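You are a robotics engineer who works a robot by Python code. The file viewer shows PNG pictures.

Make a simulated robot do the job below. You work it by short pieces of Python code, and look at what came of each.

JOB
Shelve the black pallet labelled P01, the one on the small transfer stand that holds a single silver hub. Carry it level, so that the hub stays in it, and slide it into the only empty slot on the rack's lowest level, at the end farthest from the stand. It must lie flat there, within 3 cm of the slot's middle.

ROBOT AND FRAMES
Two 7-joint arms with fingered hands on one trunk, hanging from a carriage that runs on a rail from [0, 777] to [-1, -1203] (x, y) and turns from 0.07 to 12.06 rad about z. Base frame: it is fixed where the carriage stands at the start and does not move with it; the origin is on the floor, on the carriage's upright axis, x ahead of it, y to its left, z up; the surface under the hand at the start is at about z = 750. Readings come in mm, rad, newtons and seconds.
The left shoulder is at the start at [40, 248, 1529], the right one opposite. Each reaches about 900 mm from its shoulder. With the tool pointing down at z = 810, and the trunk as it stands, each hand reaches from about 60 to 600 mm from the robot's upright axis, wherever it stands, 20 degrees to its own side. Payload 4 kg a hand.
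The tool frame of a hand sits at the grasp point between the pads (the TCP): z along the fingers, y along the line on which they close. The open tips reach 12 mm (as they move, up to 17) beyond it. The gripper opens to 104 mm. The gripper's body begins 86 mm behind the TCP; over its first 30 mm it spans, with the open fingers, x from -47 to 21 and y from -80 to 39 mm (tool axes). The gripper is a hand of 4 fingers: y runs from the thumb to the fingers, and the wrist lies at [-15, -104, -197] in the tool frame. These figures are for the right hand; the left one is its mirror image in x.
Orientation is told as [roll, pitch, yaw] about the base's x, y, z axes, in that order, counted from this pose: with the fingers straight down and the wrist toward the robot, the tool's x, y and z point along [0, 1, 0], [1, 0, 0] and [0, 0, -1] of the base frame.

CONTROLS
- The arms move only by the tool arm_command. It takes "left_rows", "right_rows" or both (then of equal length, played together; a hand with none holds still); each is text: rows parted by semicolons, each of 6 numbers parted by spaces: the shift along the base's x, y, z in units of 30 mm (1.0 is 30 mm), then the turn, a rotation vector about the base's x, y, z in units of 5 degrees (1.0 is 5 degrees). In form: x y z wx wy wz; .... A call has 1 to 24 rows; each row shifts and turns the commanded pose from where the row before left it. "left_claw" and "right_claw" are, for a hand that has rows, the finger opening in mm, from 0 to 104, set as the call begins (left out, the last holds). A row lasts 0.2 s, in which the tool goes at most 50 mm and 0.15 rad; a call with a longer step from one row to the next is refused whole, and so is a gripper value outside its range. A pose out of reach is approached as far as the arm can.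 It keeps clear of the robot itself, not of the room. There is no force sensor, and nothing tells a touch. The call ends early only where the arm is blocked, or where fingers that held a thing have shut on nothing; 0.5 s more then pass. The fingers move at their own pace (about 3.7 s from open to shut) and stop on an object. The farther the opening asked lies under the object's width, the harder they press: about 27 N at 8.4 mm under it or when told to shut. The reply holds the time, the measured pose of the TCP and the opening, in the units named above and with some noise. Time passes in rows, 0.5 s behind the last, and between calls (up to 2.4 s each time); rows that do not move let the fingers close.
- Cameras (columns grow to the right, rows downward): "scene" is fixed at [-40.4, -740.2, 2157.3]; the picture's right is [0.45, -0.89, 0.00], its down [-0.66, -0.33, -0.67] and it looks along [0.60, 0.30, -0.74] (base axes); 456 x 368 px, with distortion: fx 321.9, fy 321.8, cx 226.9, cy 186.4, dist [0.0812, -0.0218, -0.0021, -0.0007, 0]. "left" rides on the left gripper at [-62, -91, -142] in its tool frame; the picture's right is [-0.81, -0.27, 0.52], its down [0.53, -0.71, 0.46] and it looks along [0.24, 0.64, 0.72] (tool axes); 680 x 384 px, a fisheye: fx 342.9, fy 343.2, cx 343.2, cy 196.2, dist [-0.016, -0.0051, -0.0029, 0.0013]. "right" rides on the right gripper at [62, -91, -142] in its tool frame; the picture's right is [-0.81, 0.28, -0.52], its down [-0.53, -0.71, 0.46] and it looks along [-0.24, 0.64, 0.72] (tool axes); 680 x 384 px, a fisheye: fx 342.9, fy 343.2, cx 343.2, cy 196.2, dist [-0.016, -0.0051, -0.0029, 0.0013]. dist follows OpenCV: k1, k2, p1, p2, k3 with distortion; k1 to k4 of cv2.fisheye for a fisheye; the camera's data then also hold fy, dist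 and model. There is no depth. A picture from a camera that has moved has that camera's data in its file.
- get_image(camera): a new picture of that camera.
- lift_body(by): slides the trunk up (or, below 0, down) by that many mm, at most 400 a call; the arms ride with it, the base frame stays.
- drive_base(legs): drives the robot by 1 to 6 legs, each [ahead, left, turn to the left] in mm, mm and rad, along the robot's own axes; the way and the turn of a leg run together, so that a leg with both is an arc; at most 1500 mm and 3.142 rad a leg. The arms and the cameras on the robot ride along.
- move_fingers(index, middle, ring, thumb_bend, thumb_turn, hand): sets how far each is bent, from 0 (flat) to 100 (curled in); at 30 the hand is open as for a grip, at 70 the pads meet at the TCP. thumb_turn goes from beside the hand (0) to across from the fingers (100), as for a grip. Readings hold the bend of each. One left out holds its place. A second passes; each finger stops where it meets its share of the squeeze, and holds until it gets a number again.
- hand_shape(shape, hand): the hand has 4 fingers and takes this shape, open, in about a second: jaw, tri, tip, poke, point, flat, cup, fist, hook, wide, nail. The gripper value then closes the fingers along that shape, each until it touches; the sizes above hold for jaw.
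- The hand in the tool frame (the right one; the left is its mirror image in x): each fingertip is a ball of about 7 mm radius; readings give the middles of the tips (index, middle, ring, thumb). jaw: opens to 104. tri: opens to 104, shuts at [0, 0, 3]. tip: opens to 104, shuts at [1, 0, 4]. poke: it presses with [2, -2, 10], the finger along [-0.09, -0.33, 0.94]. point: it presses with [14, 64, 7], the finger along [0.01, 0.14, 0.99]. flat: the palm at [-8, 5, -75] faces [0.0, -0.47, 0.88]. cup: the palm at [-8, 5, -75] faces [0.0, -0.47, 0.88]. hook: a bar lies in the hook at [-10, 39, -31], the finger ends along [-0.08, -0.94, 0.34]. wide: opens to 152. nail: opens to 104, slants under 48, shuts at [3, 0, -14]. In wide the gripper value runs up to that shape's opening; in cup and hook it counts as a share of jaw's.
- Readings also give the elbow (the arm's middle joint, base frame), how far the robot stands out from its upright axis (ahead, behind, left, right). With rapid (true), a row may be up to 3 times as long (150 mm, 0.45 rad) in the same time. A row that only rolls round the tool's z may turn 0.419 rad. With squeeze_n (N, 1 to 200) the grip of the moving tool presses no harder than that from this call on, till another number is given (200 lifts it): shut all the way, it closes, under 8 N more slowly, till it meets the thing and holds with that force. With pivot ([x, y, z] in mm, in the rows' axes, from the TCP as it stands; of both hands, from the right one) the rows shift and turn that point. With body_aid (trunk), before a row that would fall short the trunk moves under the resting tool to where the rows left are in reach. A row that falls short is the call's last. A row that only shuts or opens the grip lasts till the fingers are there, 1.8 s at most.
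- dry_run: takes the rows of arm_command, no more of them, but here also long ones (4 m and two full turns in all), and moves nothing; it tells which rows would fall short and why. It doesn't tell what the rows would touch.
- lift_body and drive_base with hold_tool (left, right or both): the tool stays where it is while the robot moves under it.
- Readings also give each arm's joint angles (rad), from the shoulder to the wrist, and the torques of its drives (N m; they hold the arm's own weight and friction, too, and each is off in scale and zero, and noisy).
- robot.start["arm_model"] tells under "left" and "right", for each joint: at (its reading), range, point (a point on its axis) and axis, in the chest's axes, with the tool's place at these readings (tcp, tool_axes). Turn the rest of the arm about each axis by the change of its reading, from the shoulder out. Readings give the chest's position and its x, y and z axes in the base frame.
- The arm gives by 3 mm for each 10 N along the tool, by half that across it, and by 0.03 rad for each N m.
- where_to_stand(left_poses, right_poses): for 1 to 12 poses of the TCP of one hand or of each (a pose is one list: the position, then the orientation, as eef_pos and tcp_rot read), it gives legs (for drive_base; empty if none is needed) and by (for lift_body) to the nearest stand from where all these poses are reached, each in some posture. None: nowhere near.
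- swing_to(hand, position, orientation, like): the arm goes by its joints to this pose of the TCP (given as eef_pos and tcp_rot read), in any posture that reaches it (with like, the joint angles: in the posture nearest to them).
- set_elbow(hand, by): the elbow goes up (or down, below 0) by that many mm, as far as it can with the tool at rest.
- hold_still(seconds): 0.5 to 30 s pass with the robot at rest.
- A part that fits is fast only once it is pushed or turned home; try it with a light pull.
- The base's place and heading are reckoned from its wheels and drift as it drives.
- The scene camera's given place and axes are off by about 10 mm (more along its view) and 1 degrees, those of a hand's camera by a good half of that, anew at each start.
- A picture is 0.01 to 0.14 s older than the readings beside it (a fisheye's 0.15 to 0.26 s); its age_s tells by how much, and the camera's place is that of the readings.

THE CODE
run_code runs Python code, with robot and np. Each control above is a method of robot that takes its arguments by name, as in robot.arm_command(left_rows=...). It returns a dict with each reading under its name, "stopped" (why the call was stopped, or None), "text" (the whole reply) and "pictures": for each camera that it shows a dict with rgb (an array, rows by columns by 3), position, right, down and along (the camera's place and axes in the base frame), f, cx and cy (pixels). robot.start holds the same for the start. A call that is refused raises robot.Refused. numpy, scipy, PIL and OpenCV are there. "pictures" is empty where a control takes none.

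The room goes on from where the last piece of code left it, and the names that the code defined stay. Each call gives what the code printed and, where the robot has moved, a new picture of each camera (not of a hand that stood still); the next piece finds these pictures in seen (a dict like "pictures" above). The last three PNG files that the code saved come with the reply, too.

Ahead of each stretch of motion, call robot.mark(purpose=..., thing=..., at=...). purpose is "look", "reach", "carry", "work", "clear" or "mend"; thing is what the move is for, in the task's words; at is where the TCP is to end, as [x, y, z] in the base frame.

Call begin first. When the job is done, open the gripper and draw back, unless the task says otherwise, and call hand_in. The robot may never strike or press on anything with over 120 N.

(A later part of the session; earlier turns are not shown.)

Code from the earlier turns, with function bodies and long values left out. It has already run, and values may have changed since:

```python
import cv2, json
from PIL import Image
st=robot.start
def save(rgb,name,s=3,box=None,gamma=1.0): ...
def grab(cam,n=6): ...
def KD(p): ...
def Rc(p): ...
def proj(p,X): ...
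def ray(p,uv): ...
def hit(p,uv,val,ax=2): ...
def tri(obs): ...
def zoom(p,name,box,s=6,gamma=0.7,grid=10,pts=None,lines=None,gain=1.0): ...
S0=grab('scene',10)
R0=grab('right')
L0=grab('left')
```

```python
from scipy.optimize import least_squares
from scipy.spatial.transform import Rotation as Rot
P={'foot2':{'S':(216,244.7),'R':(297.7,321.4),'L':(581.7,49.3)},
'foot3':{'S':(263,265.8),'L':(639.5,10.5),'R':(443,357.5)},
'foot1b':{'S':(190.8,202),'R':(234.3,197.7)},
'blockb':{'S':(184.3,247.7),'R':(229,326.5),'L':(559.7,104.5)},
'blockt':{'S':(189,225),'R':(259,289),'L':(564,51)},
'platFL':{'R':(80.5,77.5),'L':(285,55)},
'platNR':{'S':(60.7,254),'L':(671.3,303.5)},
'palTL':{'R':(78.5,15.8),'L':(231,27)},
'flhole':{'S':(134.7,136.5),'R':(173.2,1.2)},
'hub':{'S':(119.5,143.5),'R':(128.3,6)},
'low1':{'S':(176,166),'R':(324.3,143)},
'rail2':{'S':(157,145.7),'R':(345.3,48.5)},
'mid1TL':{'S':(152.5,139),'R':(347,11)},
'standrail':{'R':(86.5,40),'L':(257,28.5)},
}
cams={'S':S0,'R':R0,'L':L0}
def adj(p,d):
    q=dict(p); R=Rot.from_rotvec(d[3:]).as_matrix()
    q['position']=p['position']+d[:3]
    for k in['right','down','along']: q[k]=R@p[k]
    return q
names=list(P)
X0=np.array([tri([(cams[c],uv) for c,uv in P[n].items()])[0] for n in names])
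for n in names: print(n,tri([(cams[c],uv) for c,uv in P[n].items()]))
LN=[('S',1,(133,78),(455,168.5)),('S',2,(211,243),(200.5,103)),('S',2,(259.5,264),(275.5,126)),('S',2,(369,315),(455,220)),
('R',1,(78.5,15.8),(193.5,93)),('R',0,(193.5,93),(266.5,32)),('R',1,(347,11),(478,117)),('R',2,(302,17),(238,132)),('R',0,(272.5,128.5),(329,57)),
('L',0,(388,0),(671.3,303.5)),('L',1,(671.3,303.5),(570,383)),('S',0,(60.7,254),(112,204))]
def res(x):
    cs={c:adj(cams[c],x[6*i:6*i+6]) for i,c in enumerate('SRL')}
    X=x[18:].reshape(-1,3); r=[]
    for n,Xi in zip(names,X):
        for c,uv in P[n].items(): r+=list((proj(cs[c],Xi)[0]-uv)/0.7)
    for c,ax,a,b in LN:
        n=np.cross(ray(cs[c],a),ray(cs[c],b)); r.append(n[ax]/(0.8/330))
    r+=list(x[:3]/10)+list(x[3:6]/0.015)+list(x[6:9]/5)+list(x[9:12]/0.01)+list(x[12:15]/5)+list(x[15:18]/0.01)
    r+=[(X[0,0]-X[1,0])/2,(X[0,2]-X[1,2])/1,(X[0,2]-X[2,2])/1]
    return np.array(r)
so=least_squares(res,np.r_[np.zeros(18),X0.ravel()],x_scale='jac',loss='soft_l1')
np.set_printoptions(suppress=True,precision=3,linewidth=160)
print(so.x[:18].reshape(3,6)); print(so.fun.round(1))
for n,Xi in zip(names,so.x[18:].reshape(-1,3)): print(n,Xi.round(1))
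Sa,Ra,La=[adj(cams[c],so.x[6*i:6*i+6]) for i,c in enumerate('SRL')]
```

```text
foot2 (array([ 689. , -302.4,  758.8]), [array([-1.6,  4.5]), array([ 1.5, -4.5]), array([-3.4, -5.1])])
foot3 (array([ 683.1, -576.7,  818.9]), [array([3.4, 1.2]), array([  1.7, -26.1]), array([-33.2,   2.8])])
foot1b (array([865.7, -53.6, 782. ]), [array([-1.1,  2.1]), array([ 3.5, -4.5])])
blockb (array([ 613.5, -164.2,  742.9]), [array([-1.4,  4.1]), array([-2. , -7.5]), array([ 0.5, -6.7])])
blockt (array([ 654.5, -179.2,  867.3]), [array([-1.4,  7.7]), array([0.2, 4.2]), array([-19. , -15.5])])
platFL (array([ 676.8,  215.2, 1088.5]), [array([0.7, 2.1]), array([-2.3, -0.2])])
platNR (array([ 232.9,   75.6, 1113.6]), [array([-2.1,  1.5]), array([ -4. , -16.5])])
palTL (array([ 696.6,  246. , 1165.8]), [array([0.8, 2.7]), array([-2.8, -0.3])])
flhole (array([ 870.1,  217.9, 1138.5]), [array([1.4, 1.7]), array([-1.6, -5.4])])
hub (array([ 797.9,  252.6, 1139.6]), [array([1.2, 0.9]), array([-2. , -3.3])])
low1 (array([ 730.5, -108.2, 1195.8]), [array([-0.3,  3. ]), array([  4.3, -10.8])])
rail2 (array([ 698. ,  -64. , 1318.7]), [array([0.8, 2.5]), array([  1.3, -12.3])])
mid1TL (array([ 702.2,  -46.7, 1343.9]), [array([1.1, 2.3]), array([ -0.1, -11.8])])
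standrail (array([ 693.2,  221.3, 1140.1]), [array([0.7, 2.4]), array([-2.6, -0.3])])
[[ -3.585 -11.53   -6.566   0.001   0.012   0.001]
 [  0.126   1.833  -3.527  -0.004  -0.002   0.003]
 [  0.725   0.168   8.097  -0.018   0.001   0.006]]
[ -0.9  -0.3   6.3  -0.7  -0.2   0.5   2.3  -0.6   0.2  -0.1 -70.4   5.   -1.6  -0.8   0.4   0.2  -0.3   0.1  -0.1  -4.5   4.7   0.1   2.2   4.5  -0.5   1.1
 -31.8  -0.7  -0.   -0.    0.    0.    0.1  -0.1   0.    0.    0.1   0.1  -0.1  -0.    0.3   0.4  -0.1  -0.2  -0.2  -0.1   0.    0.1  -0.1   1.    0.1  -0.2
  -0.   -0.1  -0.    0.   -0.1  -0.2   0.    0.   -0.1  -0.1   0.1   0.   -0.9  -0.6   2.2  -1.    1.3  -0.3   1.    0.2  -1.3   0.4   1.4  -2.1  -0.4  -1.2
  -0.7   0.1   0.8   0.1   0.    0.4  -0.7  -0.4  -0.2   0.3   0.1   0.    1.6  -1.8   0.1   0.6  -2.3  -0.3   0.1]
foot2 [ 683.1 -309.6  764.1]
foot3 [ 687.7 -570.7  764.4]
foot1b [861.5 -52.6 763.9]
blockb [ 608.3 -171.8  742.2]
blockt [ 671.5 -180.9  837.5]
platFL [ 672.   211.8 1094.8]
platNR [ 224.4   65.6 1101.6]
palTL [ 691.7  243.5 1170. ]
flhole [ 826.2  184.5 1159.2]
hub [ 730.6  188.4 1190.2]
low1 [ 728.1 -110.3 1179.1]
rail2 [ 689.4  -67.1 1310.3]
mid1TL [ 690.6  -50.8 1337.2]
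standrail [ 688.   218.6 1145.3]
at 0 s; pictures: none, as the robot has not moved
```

```python
P['foot3']={'S':(263,265.8),'L':(639.5,10.5)}
P['foot4']={'S':(316.3,290),'R':(443,357.5)}
P['blockt']={'S':(189,225),'R':(259,289),'L':(541,36.5)}
names=list(P)
X0=np.array([tri([(cams[c],uv) for c,uv in P[n].items()])[0] for n in names])
so=least_squares(res,np.r_[np.zeros(18),X0.ravel()],x_scale='jac',loss='soft_l1')
print(so.x[:18].reshape(3,6)); print(so.fun.round(1))
for n,Xi in zip(names,so.x[18:].reshape(-1,3)): print(n,Xi.round(1))
Sa,Ra,La=[adj(cams[c],so.x[6*i:6*i+6]) for i,c in enumerate('SRL')]
zt=so.x[18:].reshape(-1,3)[names.index('palTL')][2]
for uv in [(78.5,15.8),(193.5,93),(266.5,32)]: print('pal',hit(Ra,uv,zt))
xf=hit(Ra,(193.5,93),zt)[0]
print('bottom',hit(Ra,(190,108),xf,0),hit(Ra,(76.5,28.5),xf,0))
print('low1',[hit(Ra,uv,xf,0) for uv in [(272.5,128.5),(263.5,141),(273.5,149),(271,153),(250,137)]])
print('mid1',[hit(Ra,uv,xf,0) for uv in [(347,11),(331,33.5),(347,46),(344,50.5),(314,27)]])
```

```text
[[-4.38  -6.746 -5.937 -0.001  0.013  0.001]
 [ 1.752  1.567 -3.397 -0.004 -0.002  0.005]
 [-0.656 -0.097  7.089 -0.005  0.002  0.005]]
[ -1.2   0.3   1.    0.1  -0.7   0.1  -0.    0.4  -0.    0.2  -0.1  -0.9   0.    0.2   1.    1.1  -2.4  -4.1   5.2  -0.5  -0.7   0.1   0.4   0.1  -0.2   0.2
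   0.    0.   -0.   -0.   -0.    0.   -0.   -0.    0.1   0.2  -0.2  -0.    0.4   0.5  -0.1  -0.2   0.1   0.1  -0.   -0.   -0.    0.3   0.   -0.1  -0.1  -0.3
  -0.    0.1  -0.1  -0.2   0.    0.    0.    0.   -0.   -0.    0.7 -20.4  -0.4   0.8  -1.2  -0.4   2.4  -0.8   1.   -0.1   0.9   0.2  -1.1   0.4   1.5  -2.1
  -0.4  -0.7  -0.6  -0.    0.8   0.    0.4   0.3  -0.7  -0.4  -0.2   0.5  -0.1  -0.    1.4  -0.5   0.2   0.5  -0.3  -0.1   0. ]
foot2 [ 683.3 -305.1  755.2]
foot3 [ 683.8 -561.7  755.3]
foot1b [868.3 -51.4 755.1]
blockb [ 610.9 -170.9  729.9]
blockt [ 663.  -175.   870.2]
platFL [ 675.1  214.3 1092. ]
platNR [ 222.9   68.2 1101.2]
palTL [ 694.   245.2 1168.7]
flhole [ 816.8  178.  1167.2]
hub [ 718.8  177.2 1201.6]
low1 [ 725.3 -109.4 1183.2]
rail2 [ 685.3  -66.9 1313.5]
mid1TL [ 686.2  -51.  1339.9]
standrail [ 690.7  220.5 1143.5]
foot4 [ 783.  -802.4  699.7]
pal [ 694.063  245.482 1168.718]
pal [ 692.43    40.851 1168.718]
pal [ 869.155   40.683 1168.718]
bottom [ 692.43    39.556 1144.966] [ 692.43   246.476 1148.745]
low1 [array([ 692.43 ,  -54.117, 1189.821]), array([ 692.43 ,  -52.971, 1166.792]), array([ 692.43 ,  -66.619, 1165.026]), array([ 692.43 ,  -66.757, 1157.447]), array([ 692.43 ,  -38.137, 1160.209])]
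mid1 [array([ 692.43 ,  -50.56 , 1337.313]), array([ 692.43 ,  -50.695, 1313.494]), array([ 692.43 ,  -66.748, 1312.476]), array([ 692.43 ,  -67.015, 1307.575]), array([ 692.43 ,  -36.552, 1309.799])]
at 0 s; pictures: none, as the robot has not moved
```

```python
del P['foot4']; del P['blockt']
names=list(P)
X0=np.array([tri([(cams[c],uv) for c,uv in P[n].items()])[0] for n in names])
res0=res
def res1(x):
    r=list(res0(x)); X=dict(zip(names,x[18:].reshape(-1,3)))
    r+=[(X['platFL'][2]-X['platNR'][2])/1.]
    return np.array(r)
so=least_squares(res1,np.r_[np.zeros(18),X0.ravel()],x_scale='jac',loss='soft_l1')
print(so.x[:18].reshape(3,6)); print(so.fun.round(1))
for n,Xi in zip(names,so.x[18:].reshape(-1,3)): print(n,Xi.round(1))
Sa,Ra,La=[adj(cams[c],so.x[6*i:6*i+6]) for i,c in enumerate('SRL')]
zoom(Sa,'a.png',(0,260,200,368),s=7)
def tool2base(pos,R,pts): return np.array(pos)+np.array(pts,float)@R.T
R00=np.array([[0,1,0],[1,0,0],[0,0,-1.]]).T
def Rof(rpy): return Rot.from_euler('xyz',rpy).as_matrix()@R00
tl=tool2base(st['left_eef_pos'],Rof(st['left_tcp_rot']),st['left_fingertips'])
tr=tool2base(st['right_eef_pos'],Rof(st['right_tcp_rot']),st['right_fingertips'])
zoom(Sa,'b.png',(0,80,200,300),s=5,pts=np.r_[tl,tr,[st['right_elbow']]])
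zoom(La,'c.png',(0,0,680,384),s=2,grid=40,pts=tl)
```

```text
[[ -5.865 -11.14   -6.475   0.002   0.01    0.002]
 [  0.641   2.8    -3.69   -0.004  -0.007   0.01 ]
 [  0.634  -0.587   8.642  -0.001  -0.      0.005]]
[-1.1  0.1  1.5  0.4 -1.1  0.5  0.   0.3 -0.1  0.  -0.4 -1.   0.1  0.3  0.9  0.9 -1.8 -3.5  5.5 -0.5 -0.3 -0.2  0.  -0.4  1.2  0.6 -0.1  0.1  0.1  0.1 -0.2
 -0.   0.2  0.2 -0.  -0.1 -0.2 -0.2  0.1  0.1 -0.   0.3  0.  -0.1 -0.1 -0.5 -0.   0.1 -0.2 -0.5  0.   0.1 -0.  -0.   0.   0.  -0.8 -0.6  2.1 -1.2  0.4  0.6
  0.5  0.1 -0.5  1.   1.5 -2.  -0.6 -1.1 -0.6  0.1  0.7  0.1  0.1  0.6 -0.7 -0.4 -0.7  1.   0.1 -0.1  1.7 -0.1 -0.   0.5 -0.  -0.1  0.1 -0.4]
foot2 [ 687.  -304.2  754.1]
foot3 [ 687.1 -561.7  754.1]
foot1b [872. -48. 754.]
blockb [ 613.1 -169.8  730.9]
platFL [ 670.7  213.1 1097.8]
platNR [ 224.2   66.7 1098.1]
palTL [ 689.1  243.4 1173.3]
flhole [ 826.   187.9 1161. ]
hub [ 728.8  189.9 1192.7]
low1 [ 729.2 -107.2 1180.9]
rail2 [ 689.2  -64.4 1312. ]
mid1TL [ 690.1  -48.2 1338.8]
standrail [ 686.2  219.3 1148.2]
at 0 s; pictures: a.png, b.png, c.png
```

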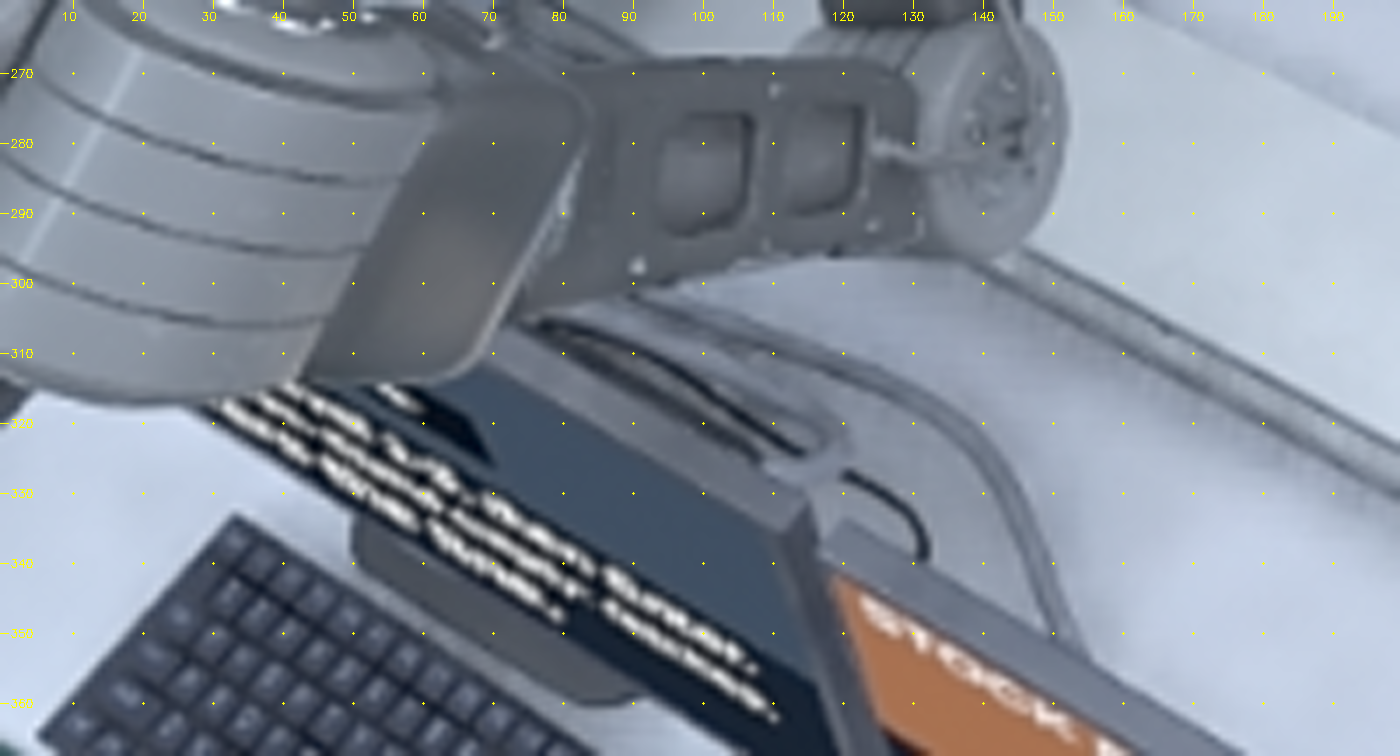

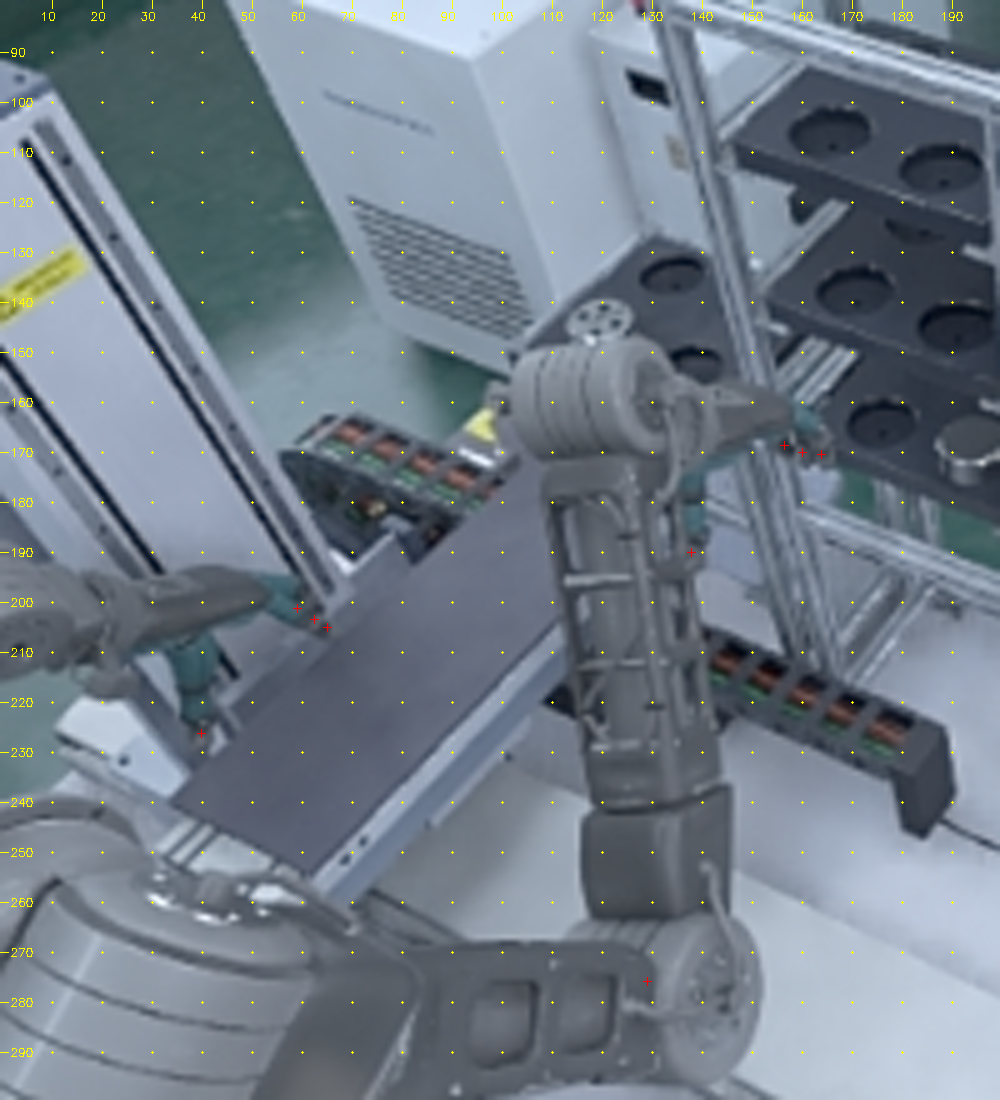

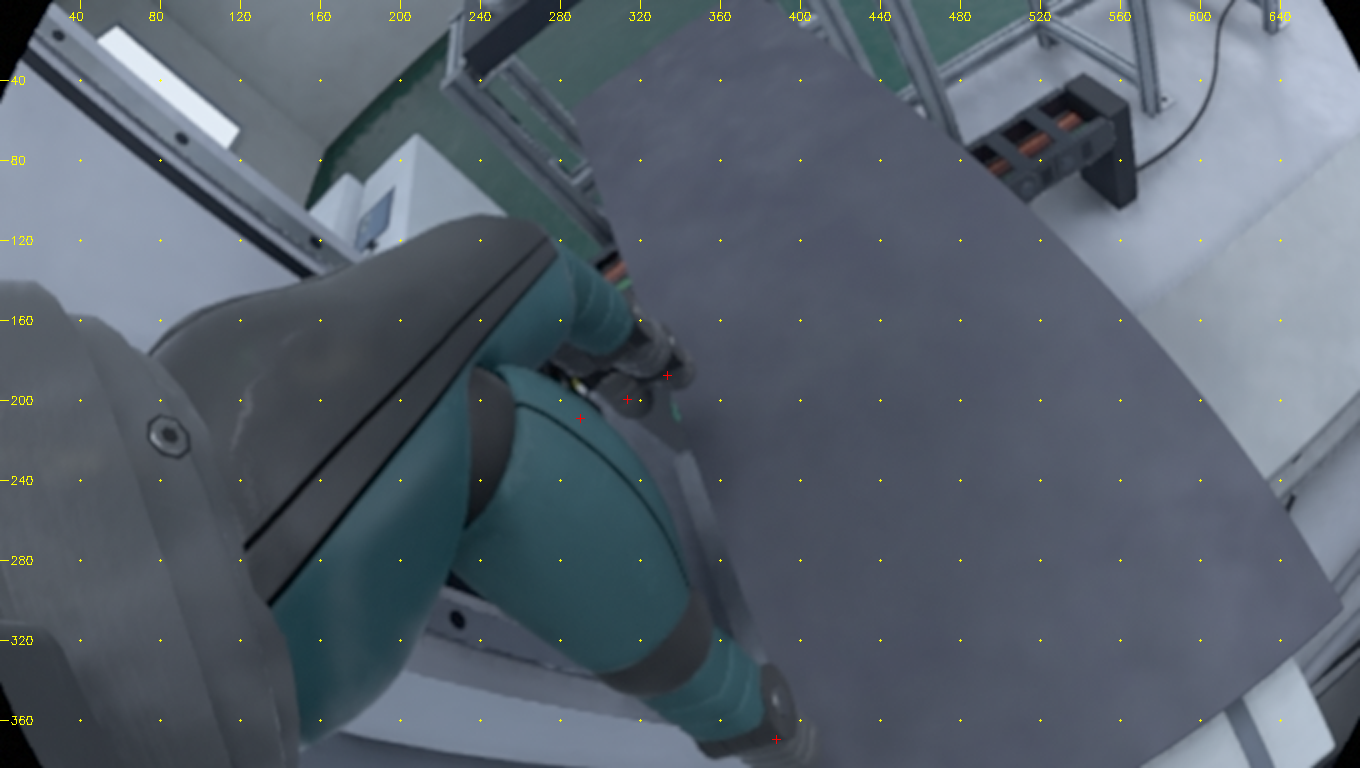

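```python
# mast: rail holes in S: (12.7,111.5),(22.3,127),(31,141),(39,153.5),(46,165),(53,176),(59,186); in L: (28.5,17),(90,69),(158,120)
for s_ in [(39,153.5),(46,165),(53,176),(59,186)]:
    for l_ in [(28.5,17),(90,69),(158,120)]:
        X,e=tri([(Sa,s_),(La,l_)])
        if np.abs(e).max()<12: print('mast rail',s_,l_,X,e)
for y in (270,290): print('mast',y,hit(Sa,(10,96),y,1),hit(Sa,(68,195),y,1),hit(Sa,(0,165),y,1))
print('plat NL',hit(Sa,(33.5,240.5),1098))
print('kbd',hit(Sa,(33,333),770),hit(Sa,(5,364),765),'monbase',hit(Sa,(50,340),760),hit(Sa,(83,360),760))
for x in (30,60,90,120): print('monitor top',x,hit(Sa,(112,336),x,0),hit(Sa,(118,340),x,0),'bottom',hit(Sa,(70,346),x,0))
print('slot',hit(Sa,(344,241.5),688,0),hit(Sa,(398,263),688,0),hit(Sa,(320.5,232.5),688,0))
print('slot up',hit(Sa,(356,216.5),688,0),hit(Sa,(416,238.5),688,0))
print('feet',[hit(Sa,uv,754) for uv in [(216,244.7),(263,265.8),(316.3,290),(376,316.7),(383.3,280.3)]])
print('rails low',[hit(Sa,uv,688,0) for uv in [(198.5,185),(215.7,191.5),(256,207.5)]])
print('top',hit(Sa,(131,77),688,0),hit(Sa,(455,172),688,0))
AM=st['arm_model']
def fk(hand,q,chest=(0,0,1529.8),yaw=0):
    m=AM[hand]; pts=np.array(m['point'],float); ax=np.array(m['axis'],float); tcp=np.array(m['tcp'],float); T=np.array(m['tool_axes'],float).T
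    pts=pts.copy();ax=ax.copy()
    for i in range(7):
        R=Rot.from_rotvec(ax[i]/np.linalg.norm(ax[i])*(q[i]-m['at'][i])).as_matrix(); c=pts[i].copy()
        pts[i+1:]=(pts[i+1:]-c)@R.T+c; ax[i+1:]=ax[i+1:]@R.T; tcp=R@(tcp-c)+c; T=R@T
    Z=Rot.from_euler('z',yaw).as_matrix()
    return Z@tcp+chest,Z@T,pts@Z.T+chest
def ik(hand,pos,R,q0,chest=(0,0,1529.8),yaw=0,w=0.5):
    rg=np.array(AM[hand]['range'])
    def f(q):
        t,T,_=fk(hand,q,chest,yaw)
        return np.r_[t-pos,300*Rot.from_matrix(T@R.T).as_rotvec(),w*(q-q0)]
    s=least_squares(f,np.clip(q0,rg[:,0]+.01,rg[:,1]-.01),bounds=(rg[:,0],rg[:,1]))
    return s.x,np.linalg.norm(s.fun[:6])
def Rup(th,yaw=0):
    th=np.radians(th); z=np.array([np.cos(th),0,np.sin(th)]); y=np.array([np.sin(th),0,-np.cos(th)])
    return Rot.from_euler('z',yaw,degrees=True).as_matrix()@np.array([np.cross(y,z),y,z]).T
def rpy(R): return Rot.from_matrix(R@R00.T).as_euler('xyz')
for Y in (-100,-200,-280):
  for x in (520,745):
    for q0 in ([0.3,0.2,0,1.5,0,-0.7,-2.8],[0.3,0.2,0,1.5,0,-0.7,2.8],[0.3,0.2,0,1.5,2.6,0.7,0],[0.3,0.2,0,1.5,-2.6,0.7,0]):
        q,e=ik('left',np.array([x,142,1165]),Rup(5),np.array(q0),(0,Y,1530))
        print(Y,x,q.round(2),round(e,1),fk('left',q,(0,Y,1530))[2][3].round())
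```

```text
mast rail (39, 153.5) (28.5, 17) [ 433.7  263.6 1340.3] [array([-0.3, -0.1]), array([ 1.4, -0.7])]
mast rail (46, 165) (90, 69) [ 434.   264.4 1281.8] [array([-0.3, -0.1]), array([ 1.6, -0.6])]
mast rail (53, 176) (158, 120) [ 434.5  263.7 1222.2] [array([-0.4, -0.2]), array([ 2.2, -0.5])]
mast 270 [ 454.736  270.    1562.133] [ 451.199  270.    1084.884] [ 310.294  270.    1386.193]
mast 290 [ 464.546  290.    1550.605] [ 460.94   290.    1064.011] [ 317.277  290.    1371.22 ]
plat NL [ 222.938  203.179 1098.   ]
kbd [  0.43  150.767 770.   ] [-121.181  156.117  765.   ] monbase [ 10.551  75.92  760.   ] [ 12.842 -92.961 760.   ]
monitor top 30 [  30.    -479.924 1539.401] [  30.    -491.912 1534.912] bottom [ 30.      9.321 721.22 ]
monitor top 60 [  60.    -373.159 1298.888] [  60.    -389.862 1292.634] bottom [ 60.    308.537 158.863]
monitor top 90 [  90.    -266.394 1058.376] [  90.    -287.812 1050.355] bottom [  90.     607.754 -403.493]
monitor top 120 [ 120.    -159.629  817.863] [ 120.    -185.762  808.077] bottom [ 120.     906.971 -965.849]
slot [ 688.    -833.804 1165.256] [  688.    -1009.68   1161.551] [ 688.    -750.796 1164.994]
slot up [ 688.    -833.104 1312.277] [  688.    -1006.441  1308.534]
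feet [array([ 689.172, -307.332,  754.   ]), array([ 688.056, -561.153,  754.   ]), array([ 686.797, -817.721,  754.   ]), array([  688.203, -1068.868,   754.   ]), array([  869.804, -1070.323,   754.   ])]
rails low [array([ 688.   , -241.147, 1168.58 ]), array([ 688.   , -321.299, 1169.231]), array([ 688.   , -498.207, 1166.049])]
top [ 688.     -21.529 1589.478] [ 688.    -982.136 1581.275]
-100 520 [-0.31  0.18 -0.15  2.1  -0.15 -0.78 -2.82] 0.0 [ -28.  202. 1216.]
-100 520 [-0.33 -0.16  0.02  2.1  -0.03 -0.75  3.  ] 0.0 [ -35.   98. 1217.]
-100 520 [-0.06  0.76 -0.6   2.1   2.86  0.91  1.09] 0.0 [  51.  360. 1282.]
-100 520 [-0.31 -0.4   0.22  2.08 -2.86  0.74 -0.65] 23.8 [ -24.   28. 1234.]
-100 745 [ 0.39  0.1  -0.19  1.32 -0.04 -0.69 -2.9 ] 0.0 [ 190.  176. 1242.]
-100 745 [ 0.38 -0.16  0.13  1.32 -0.07 -0.67  3.  ] 0.0 [ 188.  102. 1243.]
-100 745 [ 0.46 -0.4   0.41  1.29  2.86  0.63 -0.33] 22.3 [ 201.   33. 1271.]
-100 745 [ 1.63  0.37 -2.53  1.3  -2.86  0.6   2.22] 20.2 [ 350.  248. 1524.]
-200 520 [-0.35  0.39  0.03  2.07  0.16 -0.7  -2.89] 0.0 [ -35.  173. 1239.]
-200 520 [-0.32  0.08  0.19  2.07  0.29 -0.76  2.96] 0.0 [ -33.   78. 1214.]
-200 520 [ 0.21  1.23 -0.94  2.07  2.86  0.75  1.58] 0.0 [  85.  346. 1406.]
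-200 520 [-0.33  0.1   0.17  2.07 -2.86  0.76 -0.15] 0.0 [ -34.   87. 1215.]
-200 745 [ 0.39  0.32 -0.19  1.29  0.25 -0.63 -3.  ] 0.0 [ 187.  145. 1256.]
-200 745 [ 0.39  0.09  0.11  1.29  0.22 -0.68  2.94] 0.0 [ 190.   81. 1242.]
-200 745 [ 1.6   0.59 -2.57  1.27  2.86  0.48  2.59] 13.9 [ 320.  214. 1512.]
-200 745 [ 0.44  0.47 -0.39  1.29 -2.86  0.6   0.35] 2.9 [ 192.  183. 1275.]
-280 520 [-0.4   0.58  0.14  1.98  0.42 -0.59 -2.94] 0.0 [ -37.  149. 1270.]
-280 520 [-0.31  0.22  0.32  1.98  0.55 -0.75  2.85] 0.0 [ -28.   49. 1222.]
-280 520 [-0.17  1.32 -0.52  1.98  2.86  0.53  1.59] 0.0 [  50.  278. 1430.]
-280 520 [-0.35  0.33  0.26  1.98 -2.62  0.7  -0.15] 0.0 [ -35.   82. 1234.]
-280 745 [ 0.45  0.56 -0.34  1.2   0.52 -0.52 -3.  ] 0.0 [ 189.  133. 1291.]
-280 745 [ 0.42  0.23  0.14  1.2   0.45 -0.67  2.79] 0.0 [ 196.   48. 1255.]
-280 745 [ 1.48  0.79 -2.3   1.2   2.86  0.32  2.33] 0.0 [ 282.  182. 1487.]
-280 745 [ 0.41  0.36 -0.04  1.2  -2.65  0.61 -0.17] 0.0 [ 190.   82. 1264.]
at 0 s; pictures: none, as the robot has not moved
```

```python
for z in (780,820,860):
    b=hit(Sa,(120,376),z); print('mon bottom',b.round(),'top',hit(Sa,(112,336),b[1],1).round())
print('low bar',hit(Sa,(330,250),688,0),hit(Sa,(398,275),688,0))
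def ortho(p,name,z,xr,yr,s=4,gamma=0.6,grid=20,T=None,gain=1.0):
    ys=np.arange(yr[1],yr[0],-1/s); xs=np.arange(xr[1],xr[0],-1/s)
    Y,X=np.meshgrid(ys,xs); Pn=np.stack([X.ravel(),Y.ravel(),np.full(X.size,z)],1)
    if T is not None: Pn=Pn@T[0].T+T[1]
    uv=proj(p,Pn).reshape(X.shape+(2,)).astype(np.float32)
    a=cv2.remap(np.asarray(p['rgb'],np.float32),uv[...,0],uv[...,1],cv2.INTER_CUBIC)
    a=(255*(np.clip(a*gain,0,255)/255)**gamma).astype(np.uint8)
    for x in range(int(np.ceil(xr[0]/grid))*grid,int(xr[1]),grid):
        cv2.putText(a,str(x),(2,int((xr[1]-x)*s)+4),0,0.4,(255,255,0),1)
        for y in range(int(np.ceil(yr[0]/grid))*grid,int(yr[1]),grid):
            cv2.circle(a,(int((yr[1]-y)*s),int((xr[1]-x)*s)),1,(255,255,0),-1)
    for y in range(int(np.ceil(yr[0]/grid))*grid,int(yr[1]),grid): cv2.putText(a,str(y),(int((yr[1]-y)*s)-12,12),0,0.4,(255,255,0),1)
    Image.fromarray(a).save(name)
ortho(Ra,'a.png',1172,(650,900),(0,290))
Rl=Rof(st['left_tcp_rot']); pl=np.array(st['left_eef_pos'])
for uv,xt in [((278,122),-18),((300,155),-8),((318,172),-7),((365,325),0),((335,315),0),((250,230),-5)]:
    print(uv,((hit(La,uv,pl[1]+xt,1)-pl)@Rl).round())
for psi in (0,8,15):
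  for x in (540,640,745):
    q,e=ik('left',np.array([x,150,1165]),Rup(6,psi),np.array([0.1,0.25,-0.15,1.7,0,-0.7,-2.7]),(0,-120,1530))
    pts=fk('left',q,(0,-120,1530))[2]; print(psi,x,q.round(2),round(e,1),pts[3].round(),pts[5].round())
```

```text
mon bottom [  31. -262.  780.] top [  91. -262. 1049.]
mon bottom [  29. -276.  820.] top [  87. -276. 1081.]
mon bottom [  27. -291.  860.] top [  83. -291. 1113.]
low bar [ 688.    -803.421 1084.198] [  688.    -1032.629  1096.846]
(278, 122) [-18.  41. -71.]
(300, 155) [ -8.  55. -37.]
(318, 172) [ -7.  56. -17.]
(365, 325) [ -0. -37.  -6.]
(335, 315) [ -0. -37. -32.]
(250, 230) [ -5. -20. -83.]
0 540 [-0.25  0.31 -0.16  2.04 -0.09 -0.75 -2.73] 0.0 [  -8.  224. 1222.] [ 333.  135. 1248.]
0 640 [ 0.07  0.29 -0.21  1.74 -0.02 -0.75 -2.77] 0.0 [  90.  215. 1220.] [ 433.  135. 1248.]
0 745 [ 0.39  0.22 -0.26  1.32  0.03 -0.65 -2.83] 0.0 [ 190.  192. 1248.] [ 538.  135. 1248.]
8 540 [-0.24  0.16 -0.15  2.03 -0.3  -0.81 -2.66] 0.0 [  -7.  175. 1211.] [ 337.  106. 1248.]
8 640 [ 0.07  0.16 -0.18  1.72 -0.25 -0.8  -2.66] 0.0 [  93.  173. 1211.] [ 437.  106. 1248.]
8 745 [ 0.4   0.11 -0.2   1.3  -0.23 -0.7  -2.66] 0.0 [ 193.  159. 1244.] [ 542.  106. 1248.]
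15 540 [-0.22  0.05 -0.16  2.   -0.48 -0.85 -2.56] 0.0 [  -1.  141. 1207.] [ 344.   82. 1248.]
15 640 [ 0.09  0.06 -0.17  1.69 -0.43 -0.85 -2.55] 0.0 [  99.  144. 1210.] [ 444.   82. 1248.]
15 745 [ 0.42  0.05 -0.19  1.25 -0.43 -0.75 -2.49] 0.0 [ 200.  137. 1246.] [ 549.   82. 1248.]
at 0 s; pictures: a.png
```

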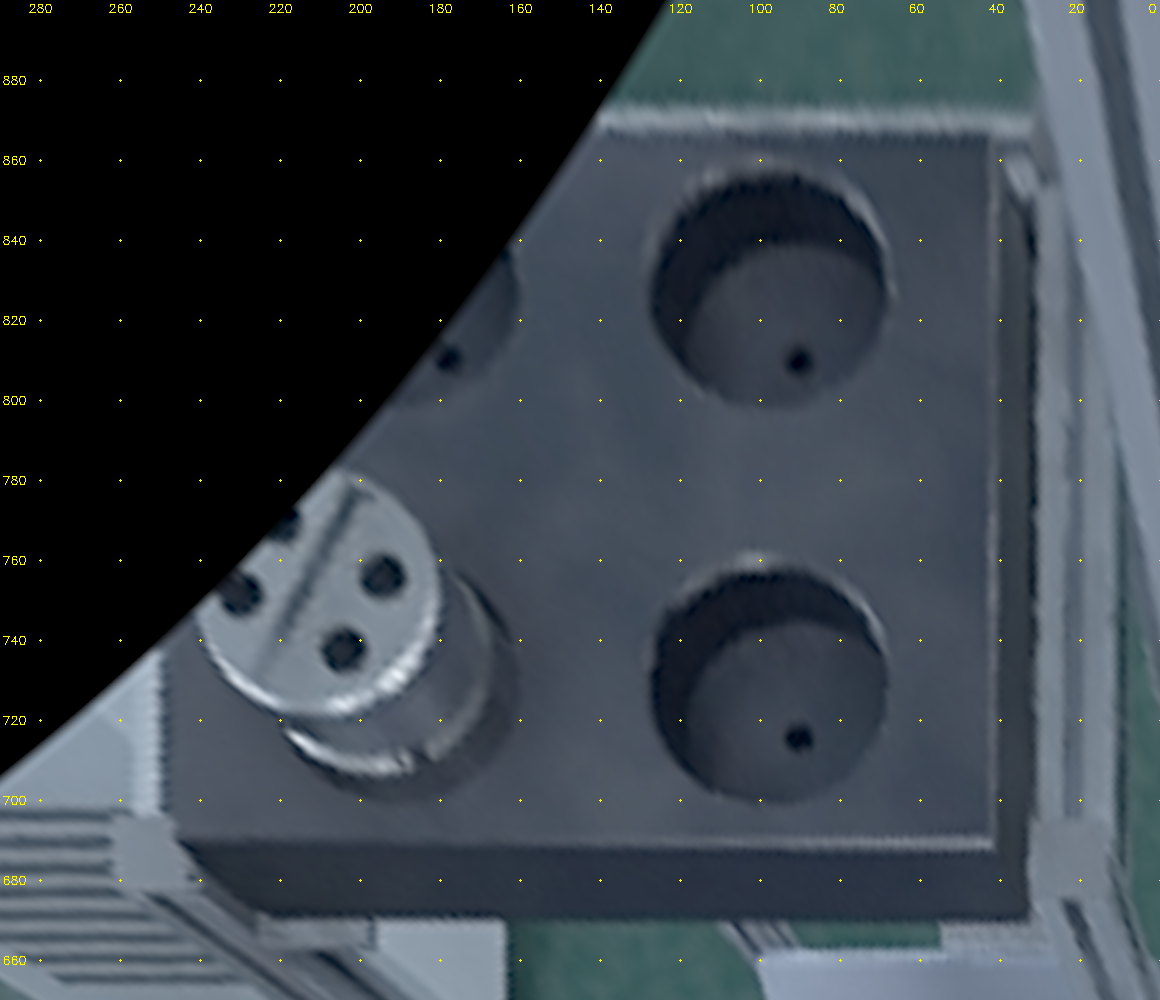

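```python
robot.mark(purpose="reach",thing="black pallet P01 on the transfer stand",at=[745,147,1160])
def show(r,h='left'):
    print('t',r['t'],'stopped',r['stopped'])
    for k in ['eef_pos','tcp_rot','opening','bend','fingertips','joint angles','joint torques','elbow']: print(' ',k,np.array(r[h+'_'+k]).round(3).tolist())
    print('  base',r['robot x, y, heading'],'chest',r['chest position'],'right',r['right_eef_pos'])
r=robot.drive_base(legs=[[0,-120,0]]); show(r); last=r
def rows_from(poses):
    out=[]
    for (p0,R0_),(p1,R1_) in zip(poses[:-1],poses[1:]):
        d=(np.array(p1)-p0)/30; w=np.degrees(Rot.from_matrix(R1_@R0_.T).as_rotvec())/5
        out.append(' '.join('%.4f'%v for v in np.r_[d,w]))
    return '; '.join(out)
S1=grab('scene',6);R1=grab('right');L1=grab('left')
```

```text
t 1.5 stopped None
  eef_pos [329.0, 86.2, 1131.4]
  tcp_rot [0.0, 0.0, -0.001]
  opening 103.4
  bend [30.0, 30.0, 30.0, 30.0, 97.0]
  fingertips [[-5.8, 57.4, 2.6], [11.0, 59.7, 4.0], [27.7, 60.4, -0.1], [-0.2, -59.7, 2.4]]
  joint angles [-0.555, 0.298, -0.175, 2.496, -0.061, -1.278, 0.358]
  joint torques [0.39, 1.46, 0.39, 7.63, -0.11, 0.59, 0.11]
  elbow [-100.7, 221.3, 1248.4]
  base [-1.0, -121.2, -0.001] chest [0.6, -119.5, 1529.0] right [536.9, -251.9, 1299.4]
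at 1 s; pictures: scene, right, left
```

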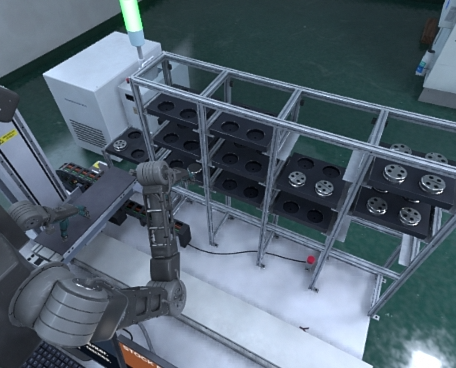

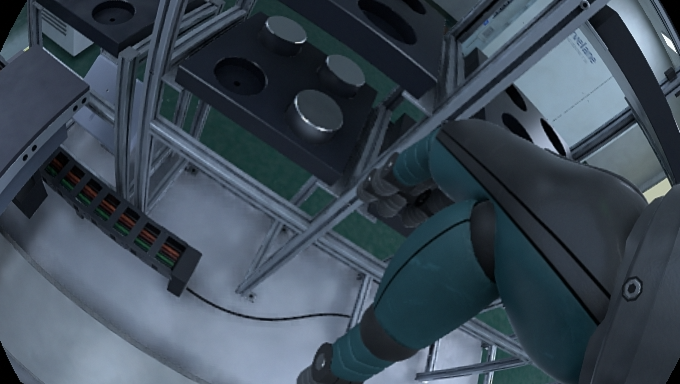

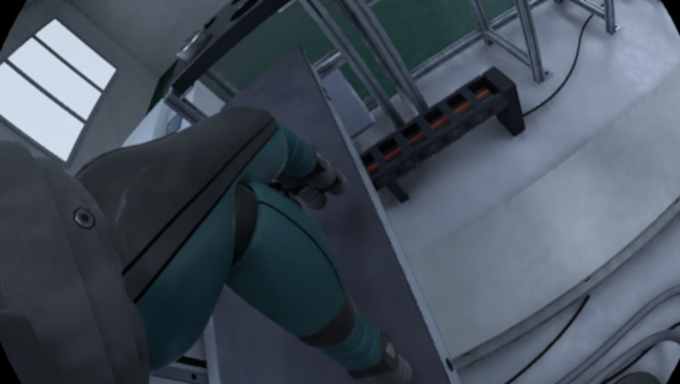

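```python
def ease(n,k=3):
    v=np.ones(n)
    for i in range(min(k,n//2)): v[i]=v[-1-i]=(i+1)/(k+1)
    return np.r_[0,np.cumsum(v)/v.sum()]
p0=np.array([329.8,87,1130.5]); Ra0=R00.copy()
p1=np.array([645,132,1166.]); Ra1=Rup(2,8)
rv=Rot.from_matrix(Ra1@Ra0.T).as_rotvec(); ang=np.linalg.norm(rv); print(rv/ang,ang)
if rv[0]<0: rv=-rv/ang*(2*np.pi-ang)
s=ease(24,3)
poses=[(p0+(p1-p0)*t+np.array([0,0,35*np.sin(np.pi*t)]),Rot.from_rotvec(rv*t).as_matrix()@Ra0) for t in s]
q=np.array(last['left_joint angles'])
hp=np.array([[x,y,z] for x in(-24,47) for y,z in[(74,11),(74,-30),(-68,11),(41,-75),(39,-116),(-80,-116)]]+[[-62,-91,-142]])
for p,R in poses:
    q,e=ik('left',p,R,q,(0,-120,1530)); pts=fk('left',q,(0,-120,1530))[2]; H=tool2base(p,R,hp)
    print(p.round(),q.round(2),round(e,1),pts[3].round(),pts[5].round(),'minz',H[:,2].min().round(),'maxy',H[:,1].max().round())
rows=rows_from(poses)
print(robot.dry_run(left_rows=rows)['text'])
```

```text
[ 0.718  0.05  -0.694] 3.044640849905962
[ 330.   87. 1130.] [-0.55  0.3  -0.18  2.49 -0.06 -1.27  0.36] 0.0 [ -98.  218. 1249.] [ 225.  102. 1328.] minz 1120.0 maxy 134.0
[ 334.   88. 1132.] [-0.53  0.31 -0.19  2.49 -0.06 -1.3   0.34] 0.0 [ -91.  221. 1246.] [ 230.  100. 1330.] minz 1120.0 maxy 136.0
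[ 341.   89. 1136.] [-0.48  0.33 -0.21  2.47 -0.07 -1.34  0.3 ] 0.0 [ -76.  227. 1242.] [ 239.   96. 1334.] minz 1122.0 maxy 141.0
[ 352.   90. 1141.] [-0.4   0.36 -0.25  2.46 -0.07 -1.39  0.23] 0.0 [ -53.  235. 1236.] [ 251.   90. 1340.] minz 1125.0 maxy 148.0
[ 367.   92. 1148.] [-0.31  0.39 -0.3   2.43 -0.08 -1.45  0.14] 0.0 [ -24.  243. 1232.] [ 267.   81. 1347.] minz 1127.0 maxy 156.0
[ 382.   94. 1154.] [-0.22  0.42 -0.35  2.39 -0.08 -1.5   0.05] 0.0 [   3.  251. 1230.] [ 282.   73. 1352.] minz 1129.0 maxy 162.0
[ 397.   97. 1160.] [-0.13  0.45 -0.4   2.36 -0.08 -1.54 -0.05] 0.0 [  28.  257. 1231.] [ 296.   64. 1356.] minz 1130.0 maxy 167.0
[ 412.   99. 1165.] [-0.06  0.47 -0.45  2.32 -0.08 -1.57 -0.15] 0.0 [  51.  263. 1233.] [ 308.   56. 1359.] minz 1130.0 maxy 170.0
[ 427.  101. 1170.] [ 0.02  0.49 -0.5   2.29 -0.08 -1.59 -0.25] 0.0 [  72.  268. 1237.] [ 320.   49. 1360.] minz 1130.0 maxy 172.0
[ 442.  103. 1175.] [ 0.08  0.51 -0.55  2.25 -0.08 -1.59 -0.35] 0.0 [  90.  273. 1242.] [ 331.   43. 1359.] minz 1129.0 maxy 173.0
[ 457.  105. 1178.] [ 0.14  0.53 -0.6   2.21 -0.07 -1.59 -0.45] 0.0 [ 106.  278. 1248.] [ 341.   38. 1357.] minz 1127.0 maxy 171.0
[ 472.  107. 1181.] [ 0.2   0.55 -0.65  2.18 -0.07 -1.58 -0.55] 0.0 [ 120.  283. 1255.] [ 350.   34. 1353.] minz 1125.0 maxy 169.0
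[ 487.  110. 1183.] [ 0.25  0.57 -0.69  2.14 -0.07 -1.56 -0.65] 0.0 [ 132.  288. 1261.] [ 358.   31. 1348.] minz 1122.0 maxy 165.0
[ 502.  112. 1185.] [ 0.29  0.59 -0.74  2.1  -0.07 -1.53 -0.75] 0.0 [ 143.  293. 1268.] [ 366.   30. 1342.] minz 1119.0 maxy 166.0
[ 517.  114. 1185.] [ 0.34  0.62 -0.78  2.07 -0.07 -1.5  -0.86] 0.0 [ 152.  298. 1275.] [ 374.   30. 1335.] minz 1116.0 maxy 170.0
[ 532.  116. 1185.] [ 0.38  0.64 -0.83  2.03 -0.07 -1.46 -0.96] 0.0 [ 161.  303. 1283.] [ 382.   31. 1327.] minz 1113.0 maxy 173.0
[ 547.  118. 1184.] [ 0.42  0.66 -0.87  2.   -0.07 -1.41 -1.06] 0.0 [ 168.  308. 1290.] [ 389.   35. 1318.] minz 1109.0 maxy 175.0
[ 562.  120. 1182.] [ 0.45  0.68 -0.91  1.96 -0.06 -1.36 -1.17] 0.0 [ 174.  313. 1297.] [ 397.   40. 1309.] minz 1106.0 maxy 175.0
[ 577.  122. 1180.] [ 0.49  0.7  -0.96  1.92 -0.06 -1.31 -1.27] 0.0 [ 180.  317. 1305.] [ 405.   46. 1300.] minz 1102.0 maxy 174.0
[ 592.  124. 1178.] [ 0.52  0.72 -1.    1.88 -0.06 -1.25 -1.38] 0.0 [ 185.  322. 1312.] [ 413.   53. 1291.] minz 1099.0 maxy 172.0
[ 607.  127. 1175.] [ 0.56  0.73 -1.04  1.83 -0.05 -1.18 -1.49] 0.0 [ 191.  326. 1319.] [ 422.   62. 1283.] minz 1097.0 maxy 169.0
[ 622.  129. 1171.] [ 0.6   0.75 -1.08  1.79 -0.04 -1.12 -1.61] 0.0 [ 196.  329. 1327.] [ 432.   72. 1274.] minz 1094.0 maxy 164.0
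[ 634.  130. 1169.] [ 0.63  0.76 -1.11  1.75 -0.04 -1.07 -1.69] 0.0 [ 200.  332. 1332.] [ 440.   81. 1269.] minz 1092.0 maxy 167.0
[ 641.  131. 1167.] [ 0.65  0.77 -1.13  1.73 -0.03 -1.03 -1.75] 0.0 [ 203.  333. 1336.] [ 445.   86. 1265.] minz 1091.0 maxy 171.0
[ 645.  132. 1166.] [ 0.66  0.77 -1.14  1.72 -0.03 -1.01 -1.78] 0.0 [ 205.  334. 1338.] [ 448.   89. 1263.] minz 1091.0 maxy 173.0
every row is in reach
left fingertips at the last pose, as now bent (base frame): [[649.0, 138.0, 1109.0], [652.0, 121.0, 1108.0], [651.0, 104.0, 1107.0], [644.0, 131.0, 1226.0]]
at 1 s; pictures: scene
```

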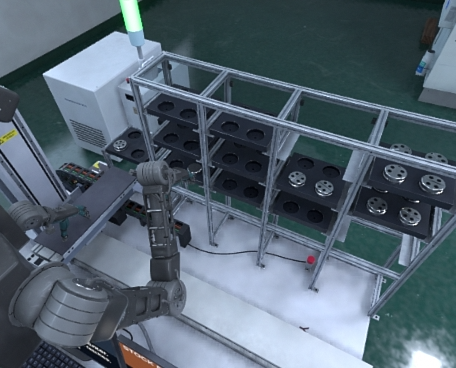

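```python
qs=np.array(last['left_joint angles'])
p1=np.array([615,128,1205.]); Ra1=Rup(2,8)
qe,e=ik('left',p1,Ra1,np.array([0.1,0.3,-0.4,1.8,-0.2,-0.9,-2.45]),(0,-120,1530)); print(qe,e)
def segdist(a,b,c):
    t=np.clip(np.dot(c-a,b-a)/np.dot(b-a,b-a),0,1); return np.linalg.norm(a+t*(b-a)-c)
for t in np.linspace(0,1,15):
    p,R,pts=fk('left',qs+(qe-qs)*t,(0,-120,1529)); H=tool2base(p,R,hp)
    print(p.round(),pts[3].round(),pts[5].round(),'minz',H[:,2].min().round(),'maxy',H[:,1].max().round(),'mast',segdist(pts[3][:2],pts[5][:2],np.array([290,263])).round())
print(rpy(Ra1), np.abs(Rof(rpy(Ra1))-Ra1).max())
dS=so.x[:6].copy()
zoom(adj(S1,dS),'a.png',(0,80,180,280),s=6,lines=[([290,268,1100],[290,268,1560]),([452,268,1100],[452,268,1560]),([689,41,1172],[689,246,1172]),([671,67,1098],[671,213,1098])])
```

```text
[ 0.114  0.338 -0.355  1.901 -0.175 -1.071 -2.489] 0.00031666555876859817
[ 330.   87. 1131.] [ -98.  218. 1248.] [ 225.  102. 1328.] minz 1120.0 maxy 134.0 mast 174.0
[ 344.   94. 1126.] [ -85.  219. 1242.] [ 237.  100. 1322.] minz 1111.0 maxy 153.0 mast 171.0
[ 361.  102. 1123.] [ -71.  219. 1236.] [ 250.   98. 1317.] minz 1105.0 maxy 170.0 mast 168.0
[ 379.  110. 1121.] [ -57.  220. 1232.] [ 264.   96. 1312.] minz 1098.0 maxy 184.0 mast 165.0
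[ 398.  118. 1122.] [ -43.  220. 1228.] [ 277.   95. 1308.] minz 1091.0 maxy 194.0 mast 161.0
[ 419.  124. 1124.] [ -28.  221. 1224.] [ 291.   93. 1305.] minz 1086.0 maxy 199.0 mast 158.0
[ 440.  130. 1129.] [ -14.  221. 1221.] [ 304.   91. 1302.] minz 1082.0 maxy 200.0 mast 153.0
[ 462.  135. 1135.] [   1.  222. 1219.] [ 318.   90. 1299.] minz 1080.0 maxy 197.0 mast 149.0
[ 485.  139. 1142.] [  16.  222. 1218.] [ 332.   89. 1298.] minz 1080.0 maxy 201.0 mast 144.0
[ 508.  140. 1151.] [  31.  223. 1217.] [ 347.   87. 1297.] minz 1083.0 maxy 204.0 mast 139.0
[ 531.  141. 1161.] [  45.  224. 1217.] [ 361.   87. 1296.] minz 1087.0 maxy 202.0 mast 134.0
[ 553.  139. 1172.] [  60.  224. 1218.] [ 375.   86. 1297.] minz 1095.0 maxy 195.0 mast 128.0
[ 574.  137. 1183.] [  75.  225. 1220.] [ 390.   85. 1298.] minz 1104.0 maxy 185.0 mast 122.0
[ 595.  133. 1193.] [  89.  225. 1222.] [ 404.   85. 1299.] minz 1116.0 maxy 170.0 mast 116.0
[ 615.  128. 1204.] [ 104.  226. 1225.] [ 418.   85. 1301.] minz 1129.0 maxy 169.0 mast 110.0
[3.142 1.536 0.14 ] 1.1796119636642288e-16
at 1 s; pictures: a.png
```

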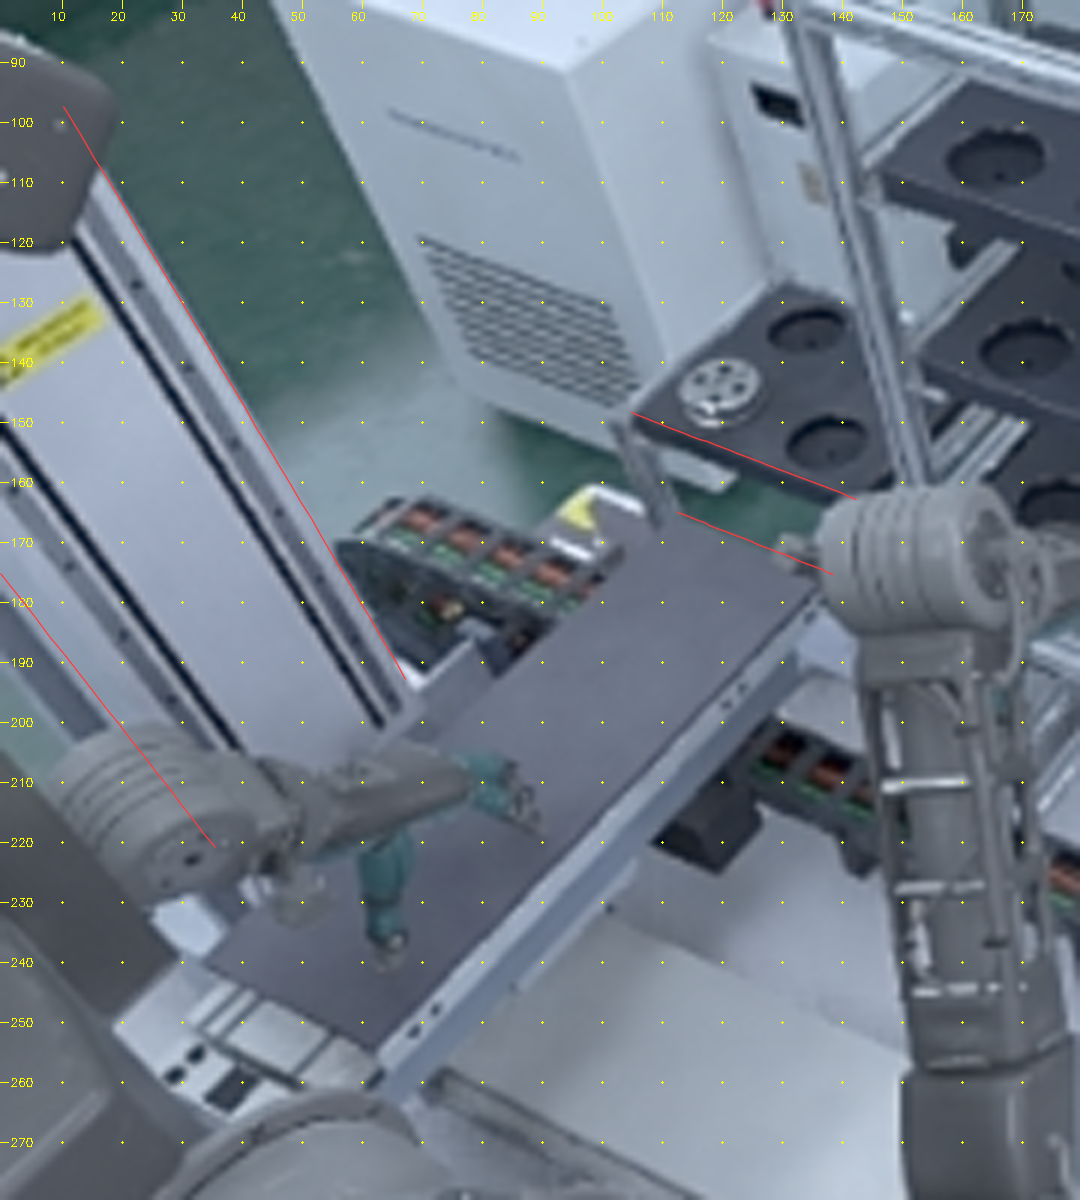

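```python
p1=np.array([645,132,1172.])
def pathpose(t): return (p0+(p1-p0)*t+np.array([0,0,45*np.sin(np.pi*t)]),Rot.from_rotvec(rv*t).as_matrix()@Ra0)
poses=[pathpose(t) for t in 0.55*ease(14,2)]
r=robot.arm_command(left_rows=rows_from(poses),left_claw=52); show(r); last=r; cur=poses[-1]
print(cur[0],np.degrees(Rot.from_matrix(Rof(r['left_tcp_rot'])@cur[1].T).as_rotvec()))
L2=grab('left')
```

```text
t 4.7 stopped None
  eef_pos [503.2, 111.3, 1197.9]
  tcp_rot [1.007, 0.647, -0.951]
  opening 51.5
  bend [50.0, 50.0, 50.0, 50.0, 100.0]
  fingertips [[-6.2, 33.2, 4.1], [10.2, 32.9, 3.9], [27.1, 33.4, -0.5], [0.2, -34.5, 3.4]]
  joint angles [0.332, 0.613, -0.752, 2.128, -0.035, -1.566, -0.757]
  joint torques [10.56, 2.56, 5.3, 5.92, -0.46, 0.33, 0.14]
  elbow [152.8, 297.7, 1274.2]
  base [-1.9, -119.3, -0.0] chest [0.6, -120.0, 1529.0] right [536.1, -253.1, 1298.9]
[ 503.16   111.75  1197.771] [ 0.166  0.11  -0.124]
at 5 s; pictures: scene, left
```

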